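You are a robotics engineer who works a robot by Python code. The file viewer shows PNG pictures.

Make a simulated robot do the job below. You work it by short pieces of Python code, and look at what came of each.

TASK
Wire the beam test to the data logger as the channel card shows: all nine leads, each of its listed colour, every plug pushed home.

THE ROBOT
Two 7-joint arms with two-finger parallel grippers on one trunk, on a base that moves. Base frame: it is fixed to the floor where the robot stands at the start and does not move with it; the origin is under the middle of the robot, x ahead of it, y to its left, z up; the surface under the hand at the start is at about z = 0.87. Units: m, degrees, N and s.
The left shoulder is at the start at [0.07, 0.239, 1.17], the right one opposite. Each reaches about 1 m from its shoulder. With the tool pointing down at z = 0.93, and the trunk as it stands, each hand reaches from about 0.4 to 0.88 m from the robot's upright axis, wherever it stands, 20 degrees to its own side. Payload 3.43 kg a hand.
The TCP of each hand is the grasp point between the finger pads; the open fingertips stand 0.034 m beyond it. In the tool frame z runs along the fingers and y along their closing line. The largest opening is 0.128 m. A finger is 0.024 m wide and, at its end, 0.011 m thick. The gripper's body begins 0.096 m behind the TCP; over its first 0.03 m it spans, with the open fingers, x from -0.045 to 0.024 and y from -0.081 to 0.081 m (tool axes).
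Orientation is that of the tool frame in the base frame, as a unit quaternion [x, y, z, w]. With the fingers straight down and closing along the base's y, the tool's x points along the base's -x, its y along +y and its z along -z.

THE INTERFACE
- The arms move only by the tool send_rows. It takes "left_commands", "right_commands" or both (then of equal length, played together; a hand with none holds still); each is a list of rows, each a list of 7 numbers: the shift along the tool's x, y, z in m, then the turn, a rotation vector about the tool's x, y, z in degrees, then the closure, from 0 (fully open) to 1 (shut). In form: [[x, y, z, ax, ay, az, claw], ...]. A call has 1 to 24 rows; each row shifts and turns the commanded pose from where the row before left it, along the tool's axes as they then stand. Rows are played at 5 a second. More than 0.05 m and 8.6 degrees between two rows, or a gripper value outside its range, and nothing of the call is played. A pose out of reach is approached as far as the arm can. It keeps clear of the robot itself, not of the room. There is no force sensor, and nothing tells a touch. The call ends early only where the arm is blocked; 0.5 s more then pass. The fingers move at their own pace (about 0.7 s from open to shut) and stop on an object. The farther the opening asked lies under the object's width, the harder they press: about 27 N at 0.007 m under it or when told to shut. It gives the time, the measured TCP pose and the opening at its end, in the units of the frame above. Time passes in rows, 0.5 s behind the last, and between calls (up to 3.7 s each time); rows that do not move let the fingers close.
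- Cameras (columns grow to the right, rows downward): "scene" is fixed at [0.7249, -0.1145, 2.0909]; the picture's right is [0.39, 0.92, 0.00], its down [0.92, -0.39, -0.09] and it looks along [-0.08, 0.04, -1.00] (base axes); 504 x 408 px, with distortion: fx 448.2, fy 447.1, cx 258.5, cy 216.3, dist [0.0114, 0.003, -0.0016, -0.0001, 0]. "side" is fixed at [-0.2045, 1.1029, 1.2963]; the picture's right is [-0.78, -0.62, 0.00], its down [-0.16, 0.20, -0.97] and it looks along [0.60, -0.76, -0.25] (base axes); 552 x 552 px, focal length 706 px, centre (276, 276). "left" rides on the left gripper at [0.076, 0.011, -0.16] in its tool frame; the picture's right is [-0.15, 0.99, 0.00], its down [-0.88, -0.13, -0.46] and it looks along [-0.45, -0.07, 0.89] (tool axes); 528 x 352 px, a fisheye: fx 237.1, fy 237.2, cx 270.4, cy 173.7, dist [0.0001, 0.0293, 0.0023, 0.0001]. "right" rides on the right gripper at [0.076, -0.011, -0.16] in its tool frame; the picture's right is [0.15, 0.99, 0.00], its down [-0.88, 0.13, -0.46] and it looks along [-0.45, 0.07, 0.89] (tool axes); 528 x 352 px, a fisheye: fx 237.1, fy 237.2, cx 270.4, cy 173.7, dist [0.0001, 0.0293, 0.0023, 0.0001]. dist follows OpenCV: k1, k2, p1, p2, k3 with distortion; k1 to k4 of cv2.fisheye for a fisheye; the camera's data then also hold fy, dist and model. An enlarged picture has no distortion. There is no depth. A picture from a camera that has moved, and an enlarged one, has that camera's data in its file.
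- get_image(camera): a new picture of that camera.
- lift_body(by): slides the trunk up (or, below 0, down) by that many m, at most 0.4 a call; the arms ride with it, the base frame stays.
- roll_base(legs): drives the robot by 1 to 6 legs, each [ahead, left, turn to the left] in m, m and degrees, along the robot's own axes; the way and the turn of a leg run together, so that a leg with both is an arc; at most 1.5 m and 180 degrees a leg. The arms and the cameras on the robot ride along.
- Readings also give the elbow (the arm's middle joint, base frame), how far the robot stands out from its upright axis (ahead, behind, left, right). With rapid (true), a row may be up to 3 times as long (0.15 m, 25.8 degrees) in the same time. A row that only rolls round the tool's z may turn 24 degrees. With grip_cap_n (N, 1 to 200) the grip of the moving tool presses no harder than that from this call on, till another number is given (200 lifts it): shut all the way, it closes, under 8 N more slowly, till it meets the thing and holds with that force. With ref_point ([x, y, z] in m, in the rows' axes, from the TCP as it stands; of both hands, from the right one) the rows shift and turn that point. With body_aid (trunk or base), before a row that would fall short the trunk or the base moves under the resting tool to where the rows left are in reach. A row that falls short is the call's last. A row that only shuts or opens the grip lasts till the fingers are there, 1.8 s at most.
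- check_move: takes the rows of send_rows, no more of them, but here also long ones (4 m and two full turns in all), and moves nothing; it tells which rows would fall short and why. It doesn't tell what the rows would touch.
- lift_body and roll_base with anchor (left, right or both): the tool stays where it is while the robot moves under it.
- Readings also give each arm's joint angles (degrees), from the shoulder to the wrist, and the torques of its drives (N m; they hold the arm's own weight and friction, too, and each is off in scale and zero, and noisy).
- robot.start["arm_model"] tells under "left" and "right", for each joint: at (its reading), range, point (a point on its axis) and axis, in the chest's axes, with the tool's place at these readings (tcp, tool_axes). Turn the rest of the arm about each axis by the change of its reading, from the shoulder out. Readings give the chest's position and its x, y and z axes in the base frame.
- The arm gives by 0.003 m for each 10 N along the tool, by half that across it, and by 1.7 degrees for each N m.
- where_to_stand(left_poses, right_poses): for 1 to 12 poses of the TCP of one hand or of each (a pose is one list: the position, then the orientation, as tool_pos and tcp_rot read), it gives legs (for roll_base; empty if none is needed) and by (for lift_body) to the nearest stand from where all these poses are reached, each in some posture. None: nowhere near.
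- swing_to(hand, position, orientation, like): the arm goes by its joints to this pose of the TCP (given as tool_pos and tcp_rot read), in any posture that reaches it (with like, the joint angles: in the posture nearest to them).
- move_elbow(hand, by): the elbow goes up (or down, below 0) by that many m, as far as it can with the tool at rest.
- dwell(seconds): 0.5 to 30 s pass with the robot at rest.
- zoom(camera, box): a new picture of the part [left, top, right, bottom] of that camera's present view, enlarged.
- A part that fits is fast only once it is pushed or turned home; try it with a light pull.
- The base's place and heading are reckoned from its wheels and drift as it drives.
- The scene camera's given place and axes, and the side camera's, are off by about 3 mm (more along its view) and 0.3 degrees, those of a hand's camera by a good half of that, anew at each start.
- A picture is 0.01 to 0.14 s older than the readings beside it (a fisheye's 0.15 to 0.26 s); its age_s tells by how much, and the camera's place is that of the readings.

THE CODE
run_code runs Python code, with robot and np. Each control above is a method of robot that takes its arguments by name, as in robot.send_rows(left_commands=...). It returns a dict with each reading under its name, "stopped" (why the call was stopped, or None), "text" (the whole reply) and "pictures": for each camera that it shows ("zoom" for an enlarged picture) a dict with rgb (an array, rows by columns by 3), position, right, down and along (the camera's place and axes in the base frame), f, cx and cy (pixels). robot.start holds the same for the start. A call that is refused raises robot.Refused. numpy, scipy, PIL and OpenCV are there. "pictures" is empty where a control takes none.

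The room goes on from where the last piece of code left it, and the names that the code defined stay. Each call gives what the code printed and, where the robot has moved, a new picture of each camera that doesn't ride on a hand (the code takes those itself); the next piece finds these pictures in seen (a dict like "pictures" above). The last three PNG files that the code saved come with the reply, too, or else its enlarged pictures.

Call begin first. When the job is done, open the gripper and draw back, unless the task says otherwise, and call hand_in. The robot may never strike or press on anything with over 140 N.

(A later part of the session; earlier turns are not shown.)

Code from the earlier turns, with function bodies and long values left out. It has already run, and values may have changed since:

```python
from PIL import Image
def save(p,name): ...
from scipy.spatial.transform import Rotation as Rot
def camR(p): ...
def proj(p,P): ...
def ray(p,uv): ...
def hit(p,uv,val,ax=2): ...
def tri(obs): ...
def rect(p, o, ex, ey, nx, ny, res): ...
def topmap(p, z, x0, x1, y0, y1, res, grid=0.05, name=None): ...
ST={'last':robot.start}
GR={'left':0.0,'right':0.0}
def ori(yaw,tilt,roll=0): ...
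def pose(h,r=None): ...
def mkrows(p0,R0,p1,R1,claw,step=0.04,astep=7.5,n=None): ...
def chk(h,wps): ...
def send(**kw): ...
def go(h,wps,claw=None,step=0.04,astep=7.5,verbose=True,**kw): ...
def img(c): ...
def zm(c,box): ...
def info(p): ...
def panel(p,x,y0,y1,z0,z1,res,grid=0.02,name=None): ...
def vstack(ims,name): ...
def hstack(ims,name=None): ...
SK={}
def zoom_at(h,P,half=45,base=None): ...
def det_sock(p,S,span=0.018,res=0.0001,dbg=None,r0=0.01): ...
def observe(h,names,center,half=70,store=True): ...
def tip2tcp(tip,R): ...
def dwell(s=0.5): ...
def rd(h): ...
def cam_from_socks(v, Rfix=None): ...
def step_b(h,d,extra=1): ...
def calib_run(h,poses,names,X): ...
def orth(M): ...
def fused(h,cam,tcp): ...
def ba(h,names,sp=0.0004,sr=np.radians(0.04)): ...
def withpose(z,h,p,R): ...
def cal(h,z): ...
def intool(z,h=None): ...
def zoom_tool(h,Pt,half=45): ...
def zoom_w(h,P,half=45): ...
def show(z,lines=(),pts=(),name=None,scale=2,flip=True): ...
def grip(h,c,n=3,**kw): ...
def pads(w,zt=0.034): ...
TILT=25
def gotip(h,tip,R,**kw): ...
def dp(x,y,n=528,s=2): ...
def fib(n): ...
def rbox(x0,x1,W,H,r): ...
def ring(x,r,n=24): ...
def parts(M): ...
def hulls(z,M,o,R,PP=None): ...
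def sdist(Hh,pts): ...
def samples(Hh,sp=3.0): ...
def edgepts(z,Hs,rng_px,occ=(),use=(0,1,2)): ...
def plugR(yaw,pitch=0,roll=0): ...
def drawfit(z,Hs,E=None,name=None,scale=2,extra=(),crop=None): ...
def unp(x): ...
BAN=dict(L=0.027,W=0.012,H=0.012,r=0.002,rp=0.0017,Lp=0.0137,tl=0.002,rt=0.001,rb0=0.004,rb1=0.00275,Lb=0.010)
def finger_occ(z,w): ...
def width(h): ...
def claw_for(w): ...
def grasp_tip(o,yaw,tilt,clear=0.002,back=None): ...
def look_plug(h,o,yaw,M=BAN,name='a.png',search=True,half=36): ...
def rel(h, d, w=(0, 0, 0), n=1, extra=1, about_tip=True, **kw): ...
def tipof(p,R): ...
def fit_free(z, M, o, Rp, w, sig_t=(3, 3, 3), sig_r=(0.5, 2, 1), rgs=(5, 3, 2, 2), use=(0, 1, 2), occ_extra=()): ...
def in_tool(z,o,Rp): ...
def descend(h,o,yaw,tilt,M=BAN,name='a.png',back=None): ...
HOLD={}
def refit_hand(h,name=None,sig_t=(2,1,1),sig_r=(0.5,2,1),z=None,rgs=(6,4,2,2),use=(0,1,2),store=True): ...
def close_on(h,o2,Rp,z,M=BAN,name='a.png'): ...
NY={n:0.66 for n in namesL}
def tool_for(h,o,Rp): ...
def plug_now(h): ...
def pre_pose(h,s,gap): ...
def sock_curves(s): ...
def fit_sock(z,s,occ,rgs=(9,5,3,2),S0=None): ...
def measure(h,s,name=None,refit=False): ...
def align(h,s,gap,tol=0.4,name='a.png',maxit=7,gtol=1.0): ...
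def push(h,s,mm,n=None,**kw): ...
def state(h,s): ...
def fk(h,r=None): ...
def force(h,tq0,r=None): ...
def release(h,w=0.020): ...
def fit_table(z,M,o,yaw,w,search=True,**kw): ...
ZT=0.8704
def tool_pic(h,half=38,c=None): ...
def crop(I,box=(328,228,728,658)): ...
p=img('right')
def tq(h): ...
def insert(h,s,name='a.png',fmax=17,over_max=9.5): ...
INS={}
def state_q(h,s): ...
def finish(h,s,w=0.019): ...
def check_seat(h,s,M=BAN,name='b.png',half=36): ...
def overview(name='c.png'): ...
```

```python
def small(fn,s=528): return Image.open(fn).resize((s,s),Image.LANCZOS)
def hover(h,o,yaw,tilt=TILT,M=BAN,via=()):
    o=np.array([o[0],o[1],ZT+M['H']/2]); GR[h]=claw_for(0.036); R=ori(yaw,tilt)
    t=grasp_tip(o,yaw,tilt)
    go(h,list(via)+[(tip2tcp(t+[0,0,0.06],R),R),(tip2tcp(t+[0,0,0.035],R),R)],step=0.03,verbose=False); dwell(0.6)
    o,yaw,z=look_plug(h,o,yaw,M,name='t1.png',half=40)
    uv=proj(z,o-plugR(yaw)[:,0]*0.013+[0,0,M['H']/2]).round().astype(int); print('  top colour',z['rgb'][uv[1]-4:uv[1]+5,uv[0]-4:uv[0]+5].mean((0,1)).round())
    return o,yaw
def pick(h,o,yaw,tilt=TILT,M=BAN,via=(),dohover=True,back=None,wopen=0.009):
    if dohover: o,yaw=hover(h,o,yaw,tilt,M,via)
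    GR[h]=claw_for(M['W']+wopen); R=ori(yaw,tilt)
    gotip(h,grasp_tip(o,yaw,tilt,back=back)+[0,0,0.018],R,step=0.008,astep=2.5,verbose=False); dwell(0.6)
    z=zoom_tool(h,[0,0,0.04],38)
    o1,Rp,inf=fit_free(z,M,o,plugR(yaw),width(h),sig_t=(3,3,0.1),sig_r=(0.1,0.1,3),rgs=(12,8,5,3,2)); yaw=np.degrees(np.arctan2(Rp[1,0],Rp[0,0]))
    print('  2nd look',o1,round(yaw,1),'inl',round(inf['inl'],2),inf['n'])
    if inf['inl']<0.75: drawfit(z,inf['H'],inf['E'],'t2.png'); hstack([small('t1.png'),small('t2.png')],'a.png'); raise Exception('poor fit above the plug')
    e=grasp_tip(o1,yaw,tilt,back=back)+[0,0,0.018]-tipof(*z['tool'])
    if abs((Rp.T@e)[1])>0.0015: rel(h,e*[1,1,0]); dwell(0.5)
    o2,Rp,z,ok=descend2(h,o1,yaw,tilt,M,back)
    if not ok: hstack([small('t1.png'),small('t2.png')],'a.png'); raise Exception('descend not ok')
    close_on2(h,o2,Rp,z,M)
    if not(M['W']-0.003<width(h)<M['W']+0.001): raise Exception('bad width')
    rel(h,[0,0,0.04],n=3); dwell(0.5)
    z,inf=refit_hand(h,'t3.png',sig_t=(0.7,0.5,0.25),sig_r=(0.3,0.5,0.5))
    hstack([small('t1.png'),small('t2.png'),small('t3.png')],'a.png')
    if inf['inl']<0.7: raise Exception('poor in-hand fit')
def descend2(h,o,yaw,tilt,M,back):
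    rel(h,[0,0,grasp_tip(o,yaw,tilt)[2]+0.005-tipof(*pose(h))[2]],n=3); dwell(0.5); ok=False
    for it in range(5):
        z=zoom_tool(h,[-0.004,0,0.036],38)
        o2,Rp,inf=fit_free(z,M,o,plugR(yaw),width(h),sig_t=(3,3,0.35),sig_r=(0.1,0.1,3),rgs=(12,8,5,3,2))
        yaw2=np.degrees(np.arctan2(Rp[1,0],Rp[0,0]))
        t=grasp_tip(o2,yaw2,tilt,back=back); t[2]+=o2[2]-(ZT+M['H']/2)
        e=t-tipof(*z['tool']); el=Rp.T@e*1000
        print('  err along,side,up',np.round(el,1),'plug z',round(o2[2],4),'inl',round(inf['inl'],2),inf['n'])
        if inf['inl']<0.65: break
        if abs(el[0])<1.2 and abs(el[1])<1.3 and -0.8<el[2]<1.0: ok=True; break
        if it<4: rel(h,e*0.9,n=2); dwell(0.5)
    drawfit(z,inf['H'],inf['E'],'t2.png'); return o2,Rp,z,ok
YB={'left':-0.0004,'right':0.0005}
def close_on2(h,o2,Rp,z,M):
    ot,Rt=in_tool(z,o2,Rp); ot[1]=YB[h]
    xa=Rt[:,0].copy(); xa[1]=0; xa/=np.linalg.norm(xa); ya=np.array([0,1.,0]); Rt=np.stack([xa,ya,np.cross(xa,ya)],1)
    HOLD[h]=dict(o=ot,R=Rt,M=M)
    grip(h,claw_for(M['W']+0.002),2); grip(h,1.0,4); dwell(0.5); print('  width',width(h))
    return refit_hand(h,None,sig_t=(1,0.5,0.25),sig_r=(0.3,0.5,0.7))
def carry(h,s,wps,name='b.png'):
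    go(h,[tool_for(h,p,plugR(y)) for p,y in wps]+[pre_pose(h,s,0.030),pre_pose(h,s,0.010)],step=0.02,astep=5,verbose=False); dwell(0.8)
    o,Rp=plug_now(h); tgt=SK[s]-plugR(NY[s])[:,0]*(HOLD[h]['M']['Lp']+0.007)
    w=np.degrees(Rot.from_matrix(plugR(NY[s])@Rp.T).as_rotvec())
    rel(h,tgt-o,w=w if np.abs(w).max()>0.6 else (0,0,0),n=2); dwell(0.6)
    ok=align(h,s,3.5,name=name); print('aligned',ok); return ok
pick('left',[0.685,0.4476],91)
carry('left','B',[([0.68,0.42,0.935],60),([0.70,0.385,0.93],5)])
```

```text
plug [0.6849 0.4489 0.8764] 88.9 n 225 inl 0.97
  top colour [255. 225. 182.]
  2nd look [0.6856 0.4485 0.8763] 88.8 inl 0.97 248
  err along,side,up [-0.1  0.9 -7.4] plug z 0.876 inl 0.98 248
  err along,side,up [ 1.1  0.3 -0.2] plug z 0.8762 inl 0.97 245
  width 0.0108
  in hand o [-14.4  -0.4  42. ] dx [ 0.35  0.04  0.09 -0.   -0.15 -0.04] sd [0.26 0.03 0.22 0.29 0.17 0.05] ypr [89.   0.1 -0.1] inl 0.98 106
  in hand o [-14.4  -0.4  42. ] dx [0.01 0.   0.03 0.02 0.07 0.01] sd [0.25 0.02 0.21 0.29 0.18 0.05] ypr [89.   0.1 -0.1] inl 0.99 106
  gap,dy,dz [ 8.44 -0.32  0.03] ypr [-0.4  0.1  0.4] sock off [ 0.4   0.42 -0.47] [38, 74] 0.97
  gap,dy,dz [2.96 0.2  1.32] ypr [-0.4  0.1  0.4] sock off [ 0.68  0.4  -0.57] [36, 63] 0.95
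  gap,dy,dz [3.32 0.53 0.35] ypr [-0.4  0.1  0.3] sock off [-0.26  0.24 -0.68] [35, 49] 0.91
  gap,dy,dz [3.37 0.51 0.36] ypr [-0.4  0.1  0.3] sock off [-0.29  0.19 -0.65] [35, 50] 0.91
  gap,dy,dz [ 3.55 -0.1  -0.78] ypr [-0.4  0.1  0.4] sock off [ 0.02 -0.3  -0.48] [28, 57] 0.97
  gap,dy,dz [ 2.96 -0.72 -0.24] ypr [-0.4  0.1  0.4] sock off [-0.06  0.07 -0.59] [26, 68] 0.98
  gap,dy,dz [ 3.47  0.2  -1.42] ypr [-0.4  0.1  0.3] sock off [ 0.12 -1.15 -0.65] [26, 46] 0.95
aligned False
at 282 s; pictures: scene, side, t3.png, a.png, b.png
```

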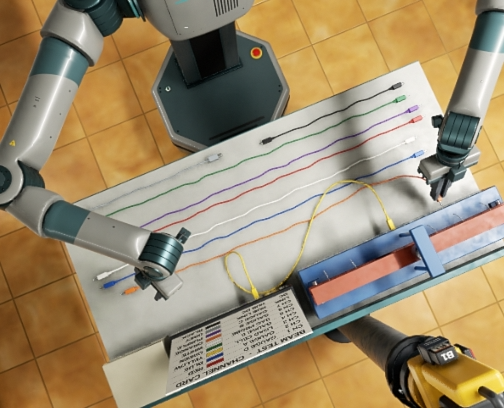

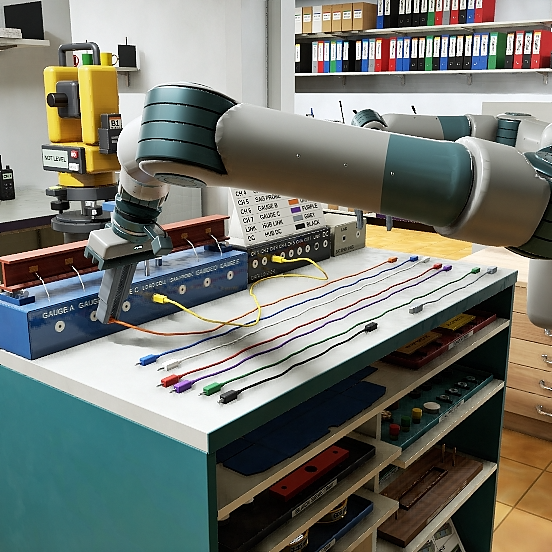

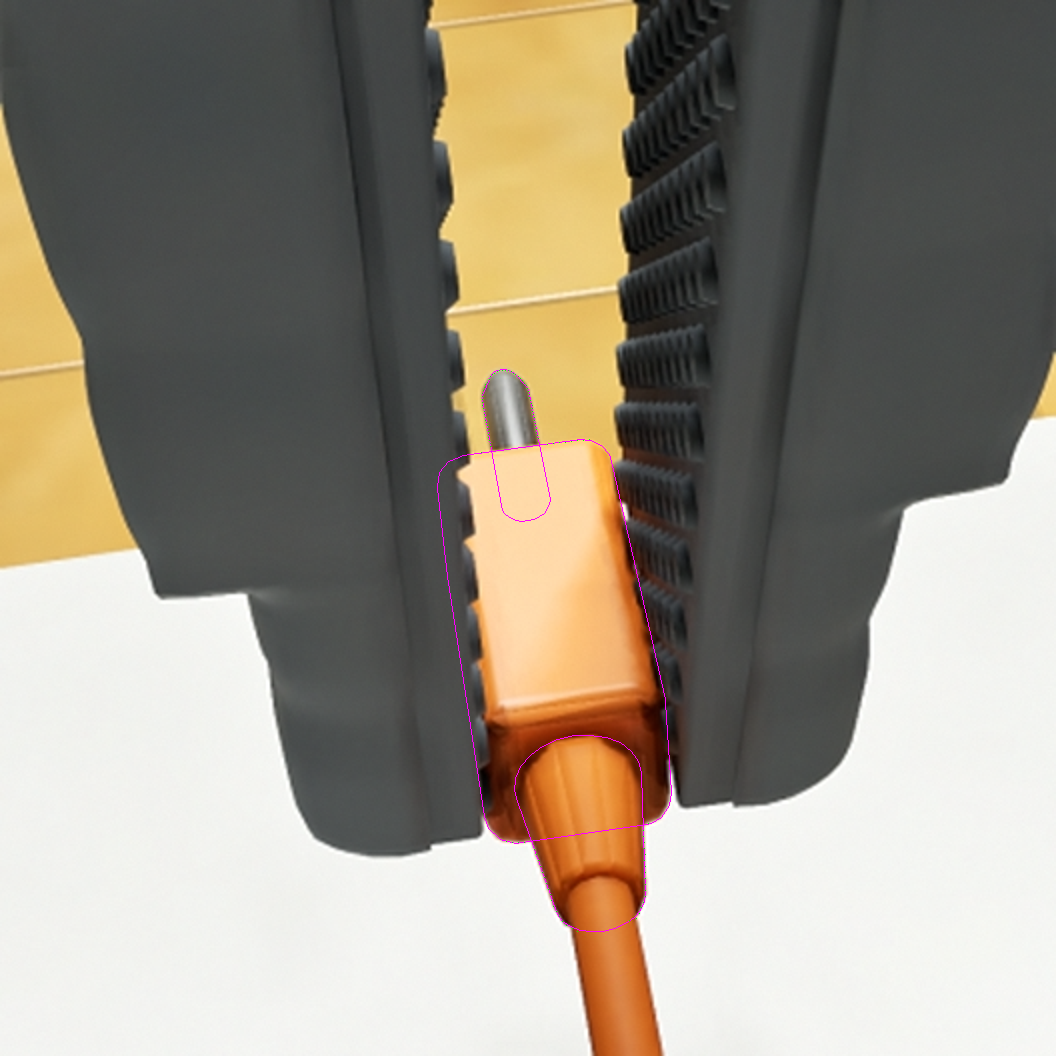

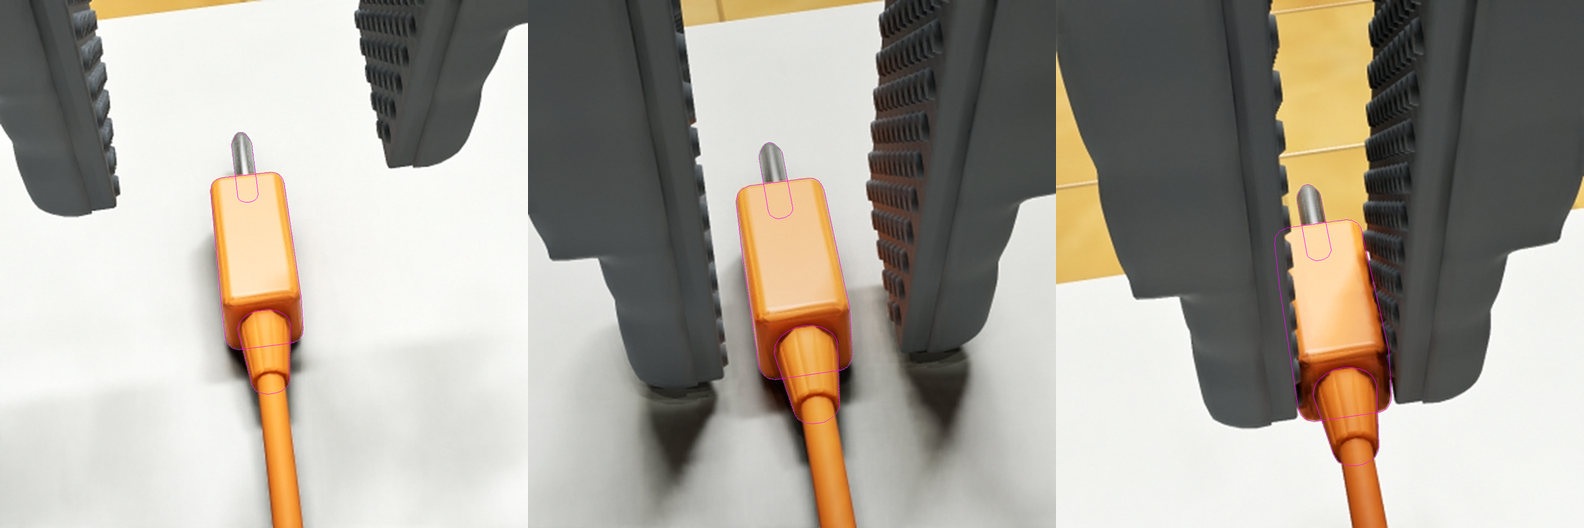

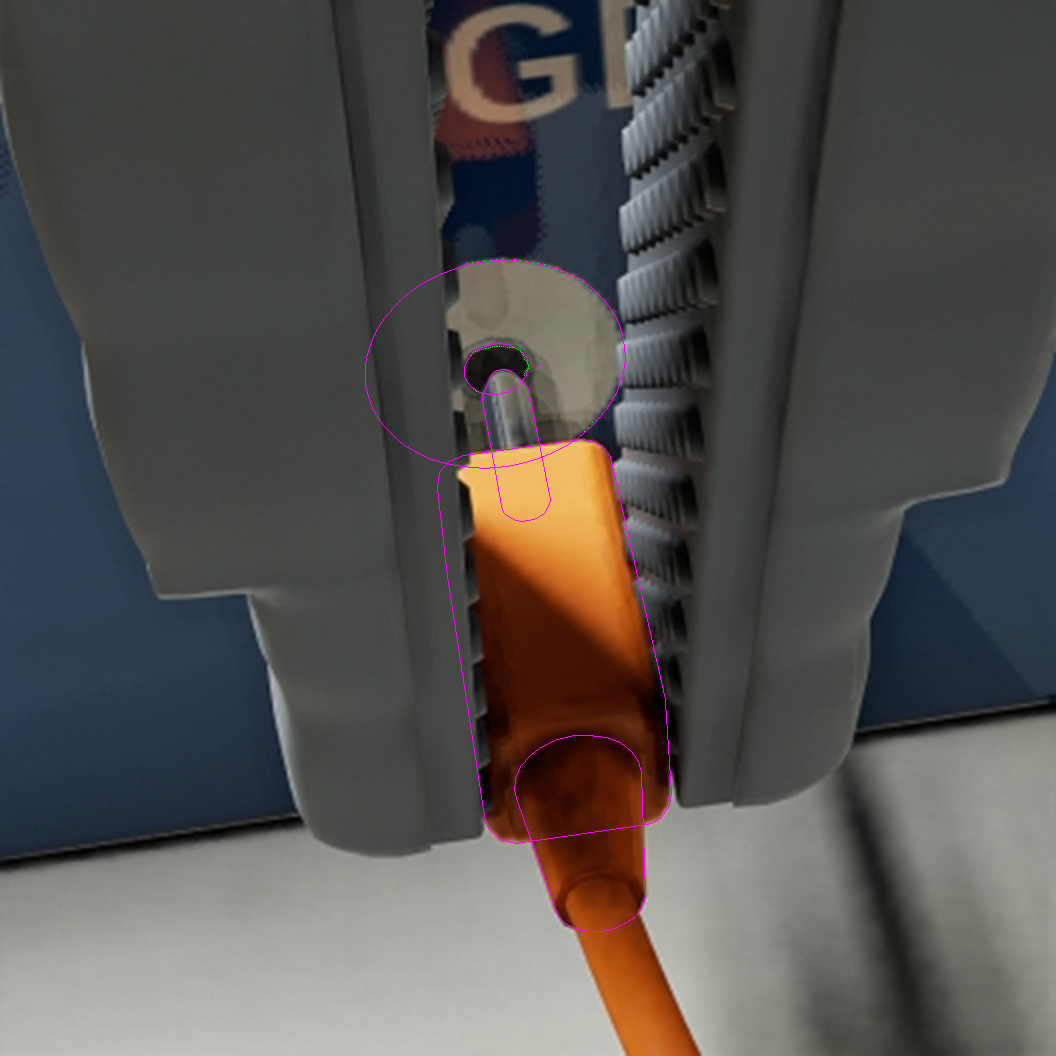

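```python
TMP={}
_drawfit=drawfit
def drawfit(z,Hs,E=None,name=None,**kw):
    if name and name.startswith('t'):
        I=_drawfit(z,Hs,E,None,**kw); TMP[name]=I; return I
    return _drawfit(z,Hs,E,name,**kw)
def small(fn,s=400): return TMP[fn].crop((128,178,928,978)).resize((s,s),Image.LANCZOS)
def align(h,s,gap,tol=0.55,name='t4.png',maxit=12,gtol=1.3):
    for it in range(maxit):
        e,inf,z=measure(h,s,name)
        if inf['inl']<0.6 or sum(inf['n'])<15: print('poor socket fit'); return False
        d=e-[gap,0,0]
        if np.hypot(d[1],d[2])<tol+0.02*it and abs(d[0])<gtol: return True
        if it==maxit-1: break
        if abs(d[0])<0.7*gtol: d[0]=0
        rel(h,plugR(NY[s])@d/1000*(0.85 if np.abs(d).max()>2 else 0.6),n=2 if np.abs(d).max()>3 else 1); dwell(0.6)
    return False
def insert(h,s,name='b.png',fmax=17,over_max=9.5):
    Lp=HOLD[h]['M']['Lp']*1000
    I,e,z=state_q(h,s); g0=e[0]; t0=tq(h); cmd=0; ims=[crop(TMP['t4.png'])]
    def stp(mm):
        nonlocal cmd
        push(h,s,mm); cmd+=mm; I,e,z=state_q(h,s); F=force(h,t0); ims.append(crop(I))
        print('  cmd %.1f gap %.1f lag %.1f dy %.1f dz %.1f F'%(cmd,e[0],e[0]-(g0-cmd),e[1],e[2]),F); return e,F
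    e,F=stp(g0-Lp+2); e,F=stp(3.5)
    ok=e[0]<Lp-1.8
    if ok:
        home=False; prev=99
        for k in range(10):
            lag=e[0]-(g0-cmd)
            if e[0]<0.6 and prev<1.2 and lag>5.0: home=True; break
            if F[0]>fmax or lag>over_max+1: home=e[0]<0.3; break
            prev=e[0]; e,F=stp(5 if (g0-cmd)>0 else 2.2)
        ok=home
    INS[h]=dict(lag=e[0]-(g0-cmd),t0=t0,g0=g0,cmd=cmd)
    hstack([ims[0],ims[2]]+ims[3:][-1:],name); print('HOME' if ok else 'NOT HOME'); return ok
def complete(h,s,yawv=30):
    M=HOLD[h]['M']
    if not insert(h,s): return False
    if not finish(h,s): return False
    grip(h,claw_for(0.06),2); sg=np.sign(yawv)
    gotip(h,SK[s]+[-0.066,-0.026*sg,0.06],ori(yawv,20),verbose=False); I=check_seat(h,s,M,name='t5.png')
    hstack([Image.open('b.png'),I.crop((228,228,828,828)).resize((430,430),Image.LANCZOS)],'b.png'); return True
if align('left','B',3.5): complete('left','B')
```

```text
gap,dy,dz [ 3.47  0.21 -1.42] ypr [-0.4  0.1  0.3] sock off [ 0.13 -1.16 -0.65] [26, 46] 0.93
  gap,dy,dz [4.36 0.1  0.12] ypr [-0.4  0.1  0.3] sock off [-0.83 -0.19 -0.61] [37, 60] 0.96
  cmd 6.4 gap 11.2 lag -0.5 dy 0.2 dz 0.3 F [-0.5  0.   1.7]
  cmd 9.9 gap 9.9 lag 1.7 dy -0.8 dz 0.7 F [2.4 0.4 0.2]
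  cmd 14.9 gap 5.0 lag 1.8 dy 0.6 dz 0.7 F [4.4 0.8 0.4]
  cmd 19.9 gap 3.4 lag 5.2 dy -0.0 dz 1.1 F [8.3 0.4 2. ]
  cmd 22.1 gap -0.8 lag 3.2 dy -0.7 dz 0.5 F [6.3 0.5 0.9]
  cmd 24.3 gap -0.8 lag 5.4 dy -0.1 dz 0.8 F [10.6  1.2  0.6]
HOME
  light pull: gap -1.1 F [-2.1 -0.2  1.1]
at 301 s; pictures: scene, side, b.png
```

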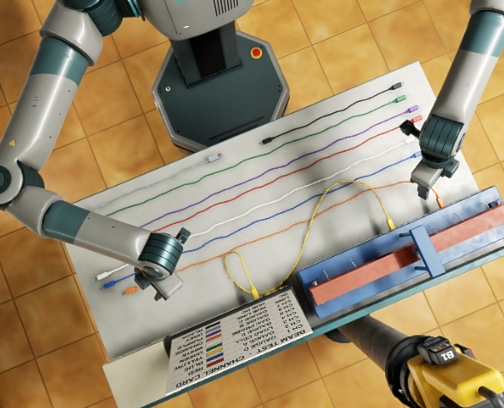

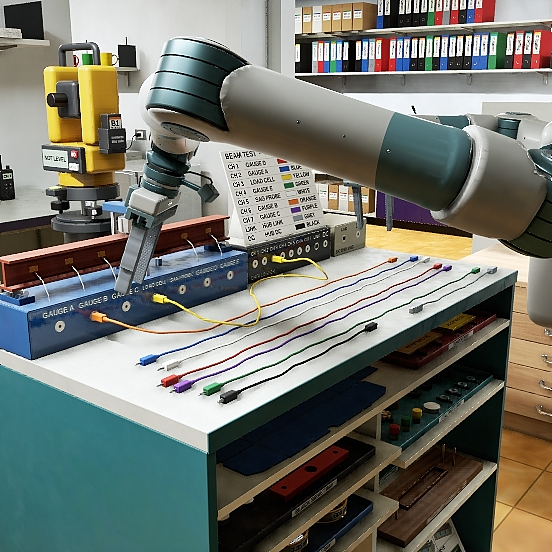

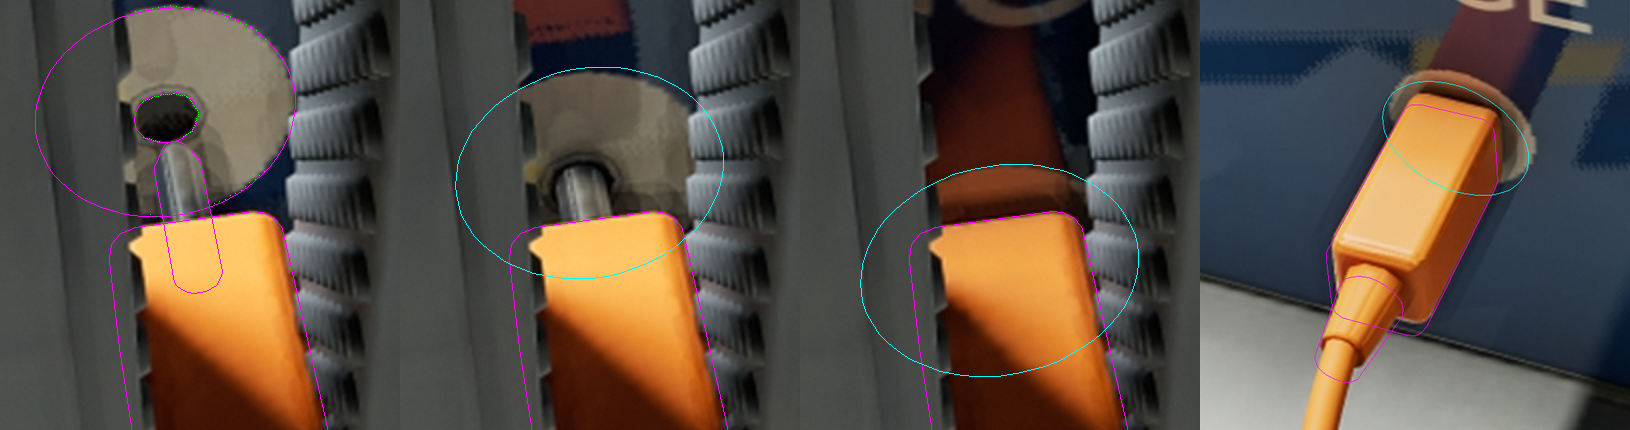

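```python
gotip('left',[0.64,0.37,0.97],ori(70,TILT),verbose=False)
pick('right',[0.667,-0.490],-90)
if carry('right','CH6',[([0.66,-0.44,0.935],-55),([0.69,-0.34,0.935],-10),([0.72,-0.275,0.925],0)],name='t4.png'): complete('right','CH6')
```

```text
plug [ 0.6667 -0.4878  0.8764] -91.1 n 226 inl 0.96
  top colour [209. 119.  37.]
  2nd look [ 0.6679 -0.4873  0.8763] -91.1 inl 0.94 226
  err along,side,up [ 1.7 -1.  -5.6] plug z 0.8763 inl 0.94 231
  err along,side,up [ 0.5  0.3 -0.7] plug z 0.8758 inl 0.93 228
  width 0.0108
  in hand o [-13.7   0.4  42.3] dx [ 0.39 -0.11  0.07 -0.04 -0.15 -0.22] sd [0.26 0.03 0.22 0.29 0.2  0.06] ypr [-91.3   0.3  -0.1] inl 0.87 89
  in hand o [-13.6   0.3  42.2] dx [-0.12 -0.05  0.03 -0.02  0.03 -0.1 ] sd [0.25 0.03 0.21 0.29 0.23 0.06] ypr [-91.4   0.2  -0.1] inl 0.92 85
  gap,dy,dz [6.09 1.59 0.83] ypr [-0.2 -0.1 -0. ] sock off [ 0.67  0.42 -0.66] [33, 92] 0.9
  gap,dy,dz [4.14 1.04 0.66] ypr [-0.2 -0.1 -0. ] sock off [-0.21  0.01 -0.62] [35, 92] 0.92
  gap,dy,dz [3.58 0.36 0.14] ypr [-0.3 -0.  -0. ] sock off [ 0.08  0.1  -0.57] [31, 66] 0.87
aligned True
  cmd 5.6 gap 11.9 lag 0.2 dy -0.3 dz -0.1 F [ 0.6 -0.3  1.3]
  cmd 9.1 gap 9.6 lag 1.4 dy 0.6 dz 0.6 F [2.7 0.8 2.7]
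  cmd 14.1 gap 5.7 lag 2.5 dy 0.5 dz 0.2 F [ 4.9 -0.1  0.8]
  cmd 19.1 gap 3.6 lag 5.4 dy 1.4 dz 0.5 F [11.  -2.1  2.7]
  cmd 21.3 gap 0.1 lag 4.1 dy 0.7 dz -0.2 F [ 8.4 -1.6  3. ]
  cmd 23.5 gap -1.0 lag 5.2 dy 0.8 dz 0.2 F [11.5 -2.3  2.9]
HOME
  light pull: gap -1.2 F [ 0.4 -1.3  0.7]
at 341 s; pictures: scene, side, a.png, b.png
```

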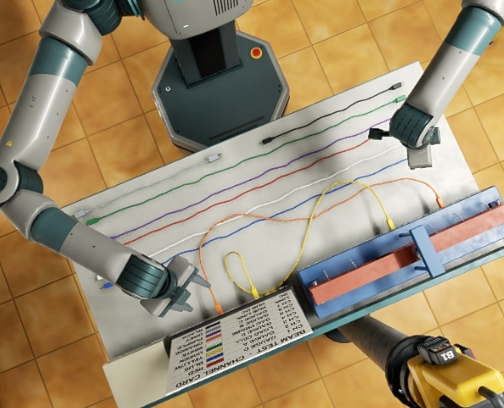

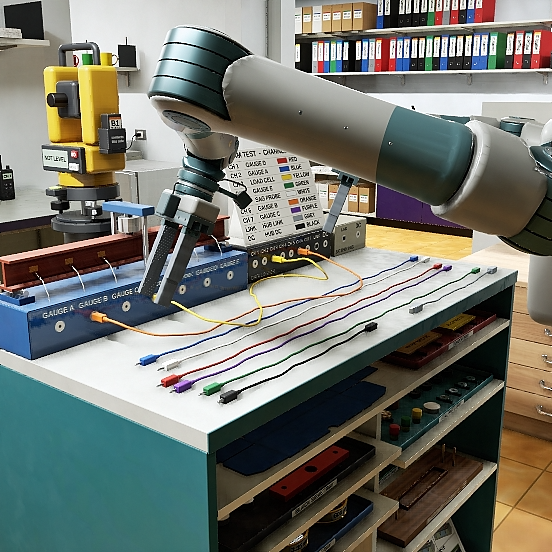

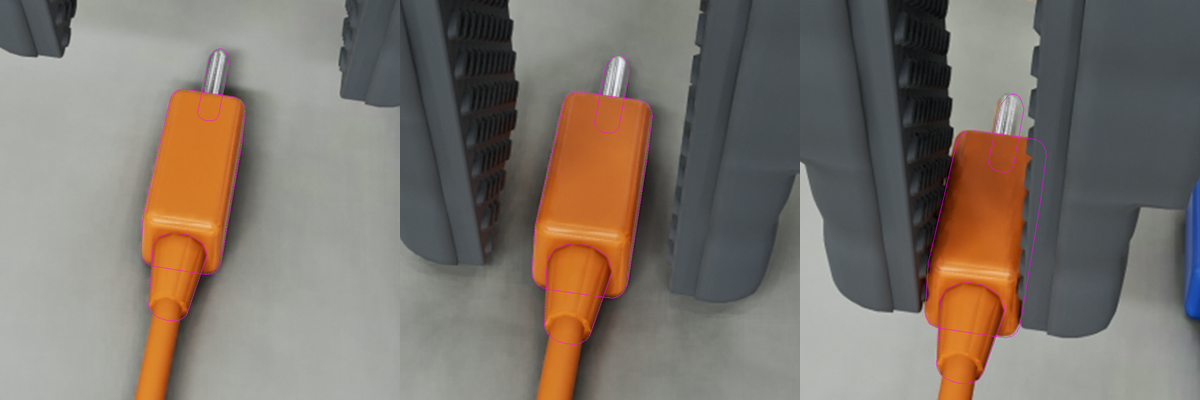

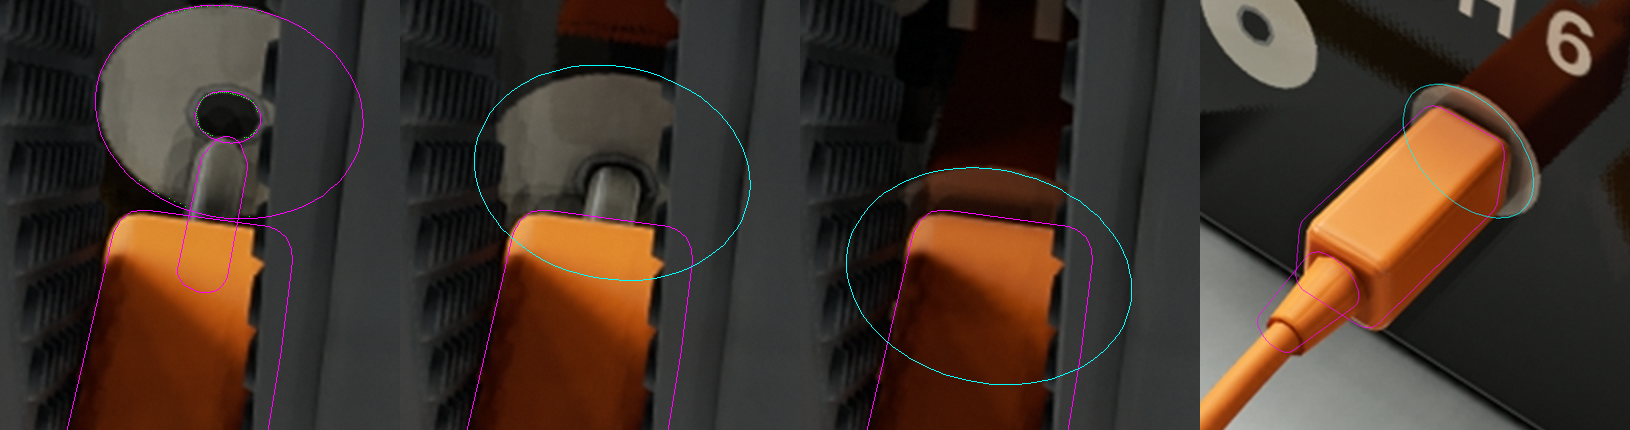

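```python
gotip('right',[0.66,-0.40,0.98],ori(-60,TILT),verbose=False)
pick('left',[0.628,0.406],90)
if carry('left','A',[([0.65,0.43,0.935],55),([0.70,0.445,0.93],5)],name='t4.png'): complete('left','A')
```

```text
plug [0.628  0.4057 0.8764] 90.2 n 228 inl 0.84
  top colour [175. 208. 252.]
  2nd look [0.6283 0.4052 0.8763] 90.2 inl 0.93 246
  err along,side,up [-0.4 -0.3 -4.9] plug z 0.8757 inl 0.95 242
  err along,side,up [-1.3  0.3 -2.1] plug z 0.8763 inl 0.94 249
  err along,side,up [ 0.1 -0.2  1. ] plug z 0.8763 inl 0.96 246
  width 0.011
  in hand o [-14.1  -0.3  40.4] dx [ 0.33  0.05  0.15  0.   -0.25  0.14] sd [0.25 0.02 0.22 0.29 0.18 0.05] ypr [89.9  0.3 -0.1] inl 0.97 108
  in hand o [-14.1  -0.4  40.4] dx [ 0.03 -0.01  0.02  0.02  0.08 -0.03] sd [0.24 0.02 0.21 0.29 0.18 0.05] ypr [89.9  0.1 -0.2] inl 0.98 108
  gap,dy,dz [6.48 1.57 2.4 ] ypr [0.2 0.2 0.1] sock off [ 0.43  0.24 -0.16] [52, 50] 0.91
  gap,dy,dz [ 3.35 -0.42 -0.22] ypr [0.1 0.2 0. ] sock off [ 0.02 -0.06 -0.51] [30, 72] 0.98
aligned True
  cmd 5.3 gap 11.8 lag 0.1 dy -1.1 dz -0.7 F [ 0.8 -0.2 -1. ]
  cmd 8.8 gap 9.1 lag 0.9 dy 0.3 dz 1.2 F [0.9 0.3 4.1]
  cmd 13.8 gap 5.7 lag 2.5 dy -0.3 dz 0.5 F [ 1.7 -0.6  2.8]
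  cmd 18.8 gap 2.6 lag 4.4 dy -0.6 dz 1.4 F [6.2 1.4 5.2]
  cmd 21.0 gap -0.5 lag 3.5 dy -0.3 dz 1.0 F [5.8 1.7 4.8]
  cmd 23.2 gap -1.2 lag 5.0 dy -0.3 dz 1.0 F [7.9 1.5 3. ]
HOME
  light pull: gap -1.6 F [-1.9  0.6  3.4]
at 382 s; pictures: scene, side, a.png, b.png
```

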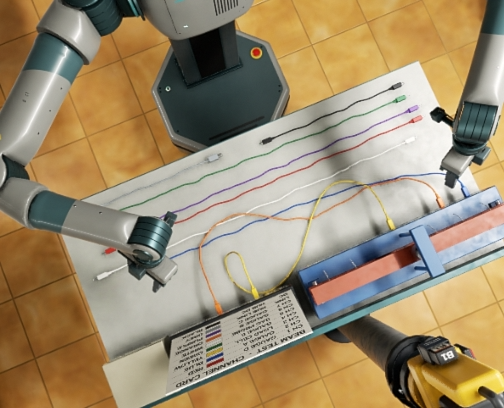

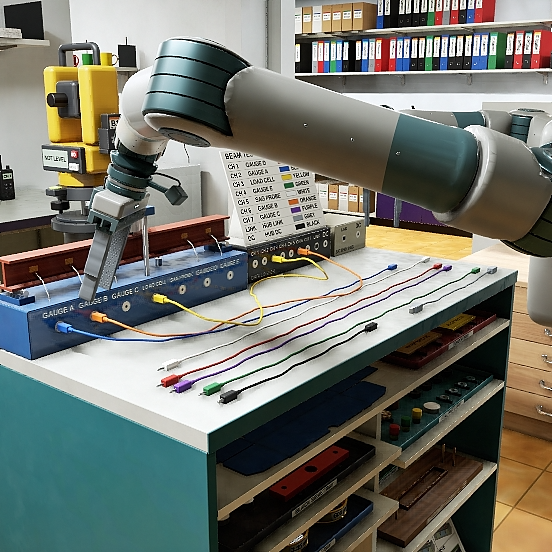

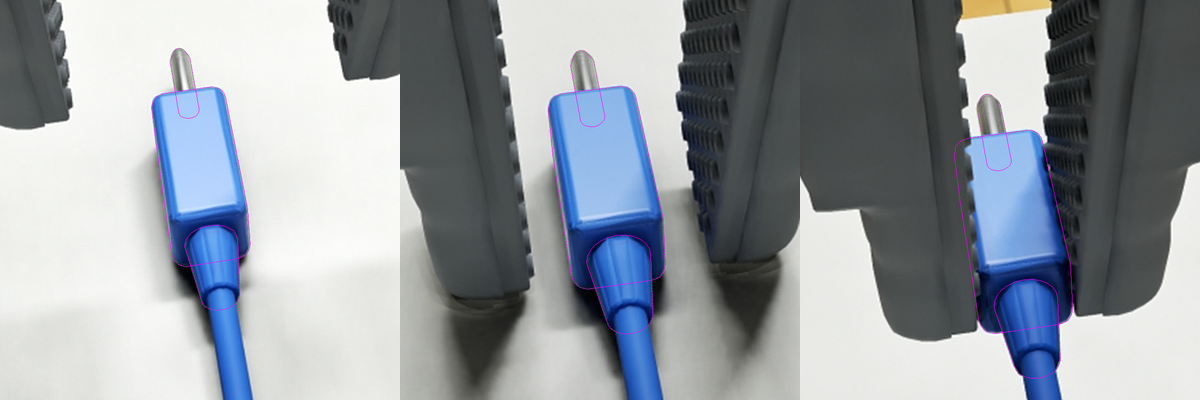

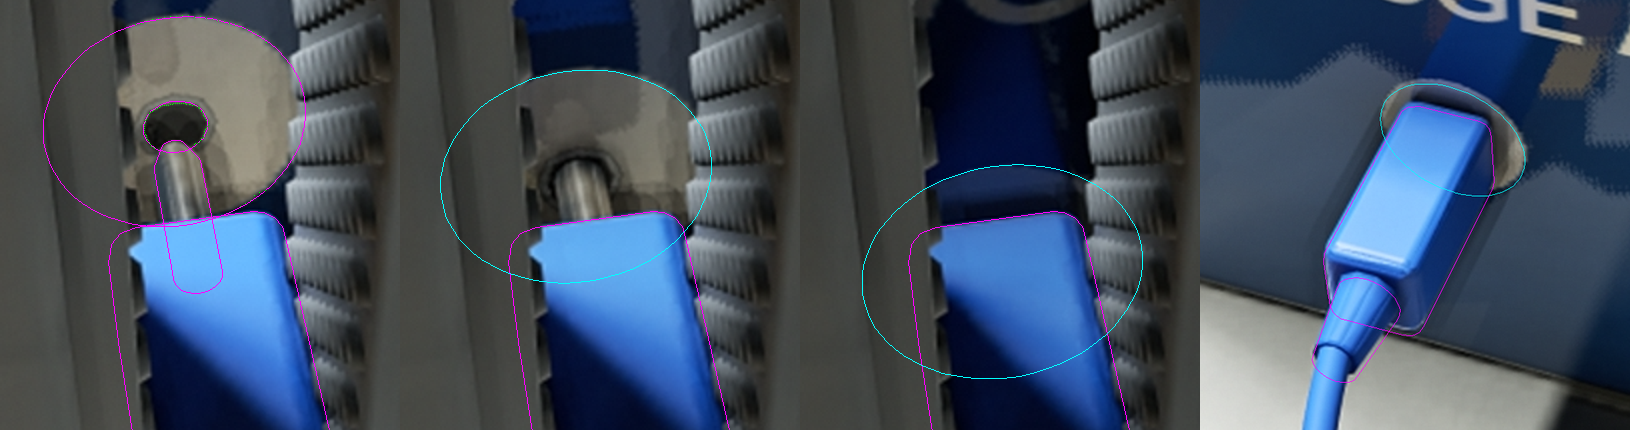

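```python
def handmap(h,x0,x1,y0,y1,name='a.png',res=0.0005,z=0.878):
    p=cal(h,img(h)); return topmap(p,z,x0,x1,y0,y1,res,grid=0.02,name=name)
gotip('left',[0.60,0.36,0.97],ori(70,TILT),verbose=False)
grip('right',0.3,2)
gotip('right',[0.62,-0.47,0.98],ori(-85,TILT)); dwell(0.5)
handmap('right',0.40,0.80,-0.60,-0.15)
```

```text
right at [ 0.6152 -0.4589  1.0095] err mm [-3.5 -3.2 -1.3] deg [0.15 0.18 0.27] w 0.0895 t 386.0
at 387 s; pictures: scene, side, a.png
```

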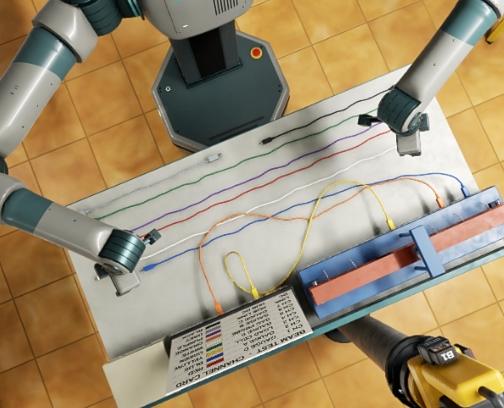

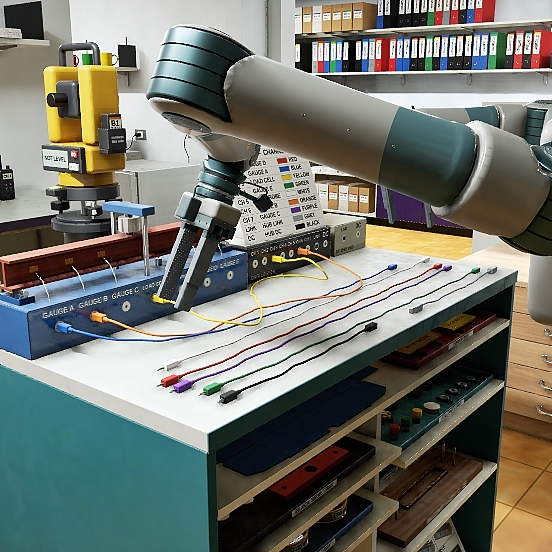

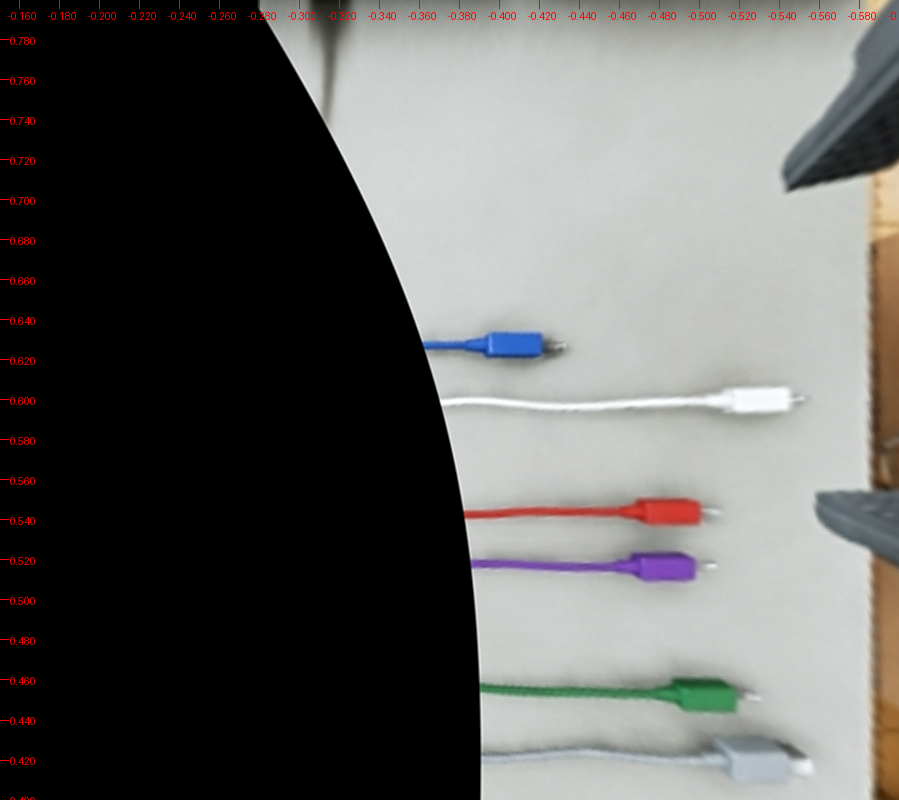

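```python
pick('right',[0.627,-0.420],-90)
go('right',[tool_for('right',p,plugR(y)) for p,y in [([0.56,-0.39,0.93],-100),([0.53,-0.33,0.95],-70),([0.55,-0.22,0.96],-25),([0.62,-0.14,0.96],0),([0.72,-0.13,0.95],0)]],step=0.02,astep=5); dwell(0.6)
save(zm('side',[230,215,400,330]),'b.png'); handmap('right',0.55,0.85,-0.4,0.1,name='c.png')
```

```text
plug [ 0.6294 -0.4197  0.8764] -90.0 n 224 inl 0.86
  top colour [ 48. 101. 199.]
  2nd look [ 0.6294 -0.4187  0.8763] -90.0 inl 0.92 232
  err along,side,up [-0.3  1.3 -5. ] plug z 0.8761 inl 0.96 235
  err along,side,up [-0.1 -0.1  0.2] plug z 0.8762 inl 0.96 234
  width 0.0106
  in hand o [-13.4   0.5  41.3] dx [ 0.27  0.03 -0.05 -0.01  0.61 -0.09] sd [0.26 0.03 0.22 0.29 0.17 0.05] ypr [-90.4  -0.5   0.2] inl 0.86 93
  in hand o [-13.4   0.2  41.3] dx [ 0.05 -0.3   0.01 -0.03  0.07 -0.51] sd [0.26 0.03 0.21 0.3  0.2  0.06] ypr [-91.   -0.6   0.2] inl 0.87 83
right at [ 0.686  -0.1335  0.9805] err mm [-3.9 -2.9 -0.8] deg [-0.13 -0.06  0.31] w 0.0106 t 404.4
at 405 s; pictures: scene, side, a.png, b.png, c.png
```

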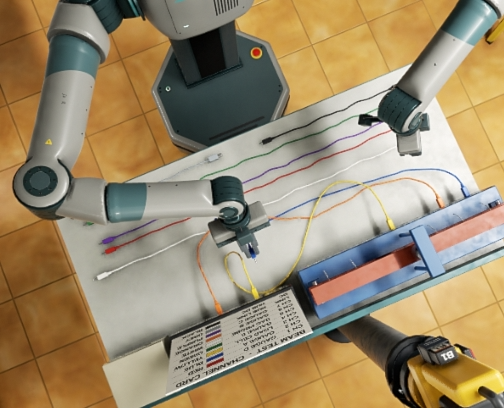

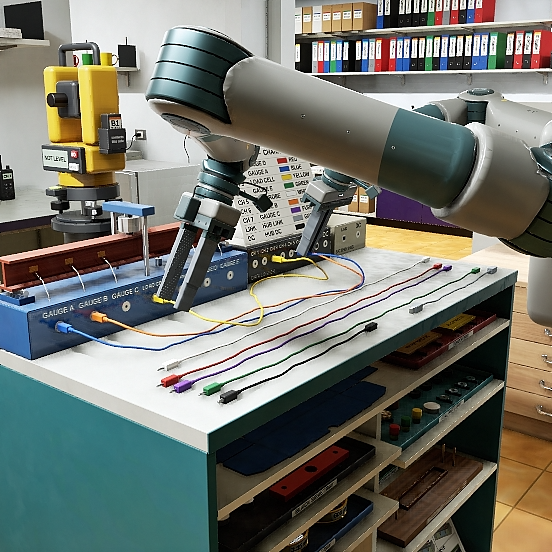

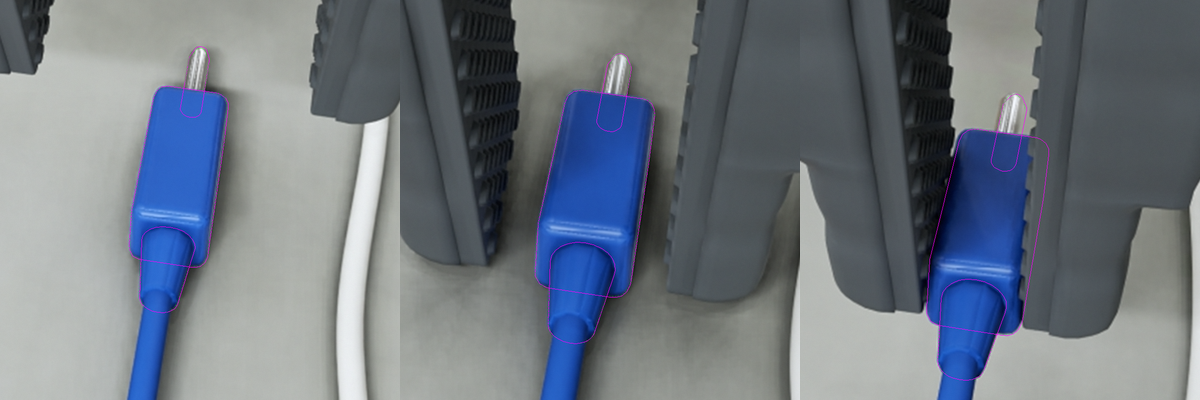

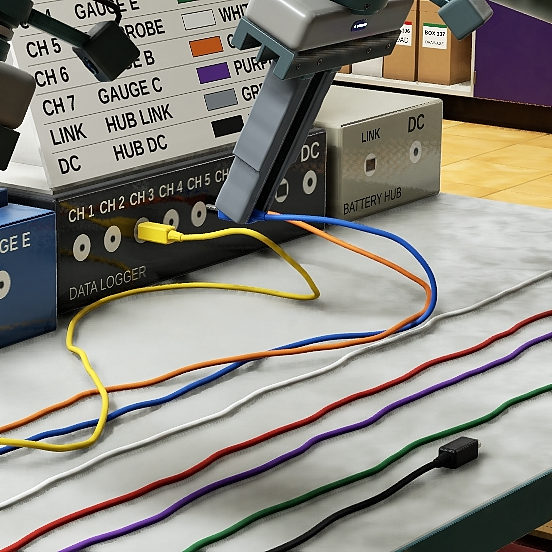

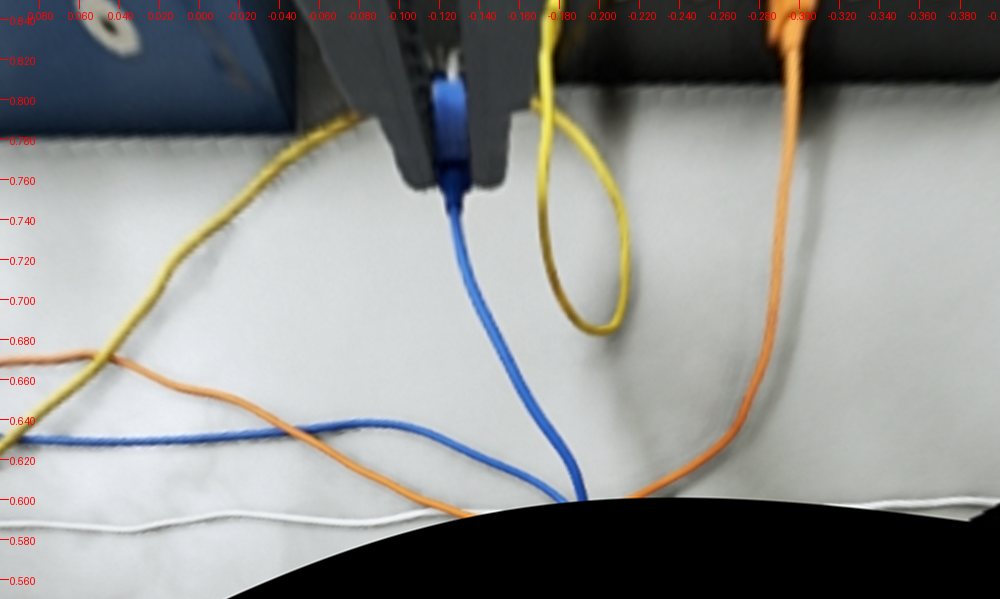

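```python
YB={'left':-0.0004,'right':0.00045}; YY={'left':-0.05,'right':-0.2}
def square(h):
    H=HOLD[h]; H['o'][1]=0.5*(H['o'][1]+YB[h]) if abs(H['o'][1]-YB[h])<0.0001 else YB[h]
    xa=H['R'][:,0].copy(); xa[1]=0; xa/=np.linalg.norm(xa); ya=np.array([0,1.,0]); H['R']=np.stack([xa,ya,np.cross(xa,ya)],1)@plugR(YY[h])
_carry=carry
def carry(h,s,wps,name='t4.png'):
    square(h); return _carry(h,s,wps,name)
if carry('right','CH2',[([0.75,-0.132,0.925],0)]): complete('right','CH2',yawv=-30)
```

```text
gap,dy,dz [7.5  0.91 0.7 ] ypr [0.1 0.  0.3] sock off [ 0.06  0.26 -0.71] [35, 92] 0.86
  gap,dy,dz [ 4.74 -0.6  -1.29] ypr [0.1 0.1 0.2] sock off [-0.45 -0.89 -0.4 ] [28, 43] 0.86
  gap,dy,dz [ 5.23  0.62 -0.56] ypr [0.1 0.1 0.3] sock off [ 0.18 -1.24 -0.6 ] [33, 76] 0.9
  gap,dy,dz [ 3.59  0.01 -0.07] ypr [0.  0.  0.3] sock off [ 0.32 -0.31 -0.39] [29, 56] 0.91
aligned True
  cmd 5.6 gap 11.5 lag -0.2 dy -0.8 dz -0.2 F [1.1 0.2 0.9]
  cmd 9.1 gap 9.6 lag 1.4 dy -0.3 dz 0.4 F [ 2.8 -0.7  4.8]
  cmd 14.1 gap 4.8 lag 1.6 dy 0.0 dz 0.5 F [ 5.4 -0.5  3.5]
  cmd 19.1 gap 2.4 lag 4.2 dy -0.1 dz 0.3 F [13.3 -1.9  3.2]
  cmd 21.3 gap -1.5 lag 2.5 dy 0.0 dz 0.3 F [10.5 -2.2  5.5]
  cmd 23.5 gap -0.8 lag 5.4 dy -0.1 dz -0.2 F [14.4 -0.5  3.8]
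HOME
  light pull: gap -1.0 F [-3.1  1.   4. ]
at 430 s; pictures: scene, side, b.png
```

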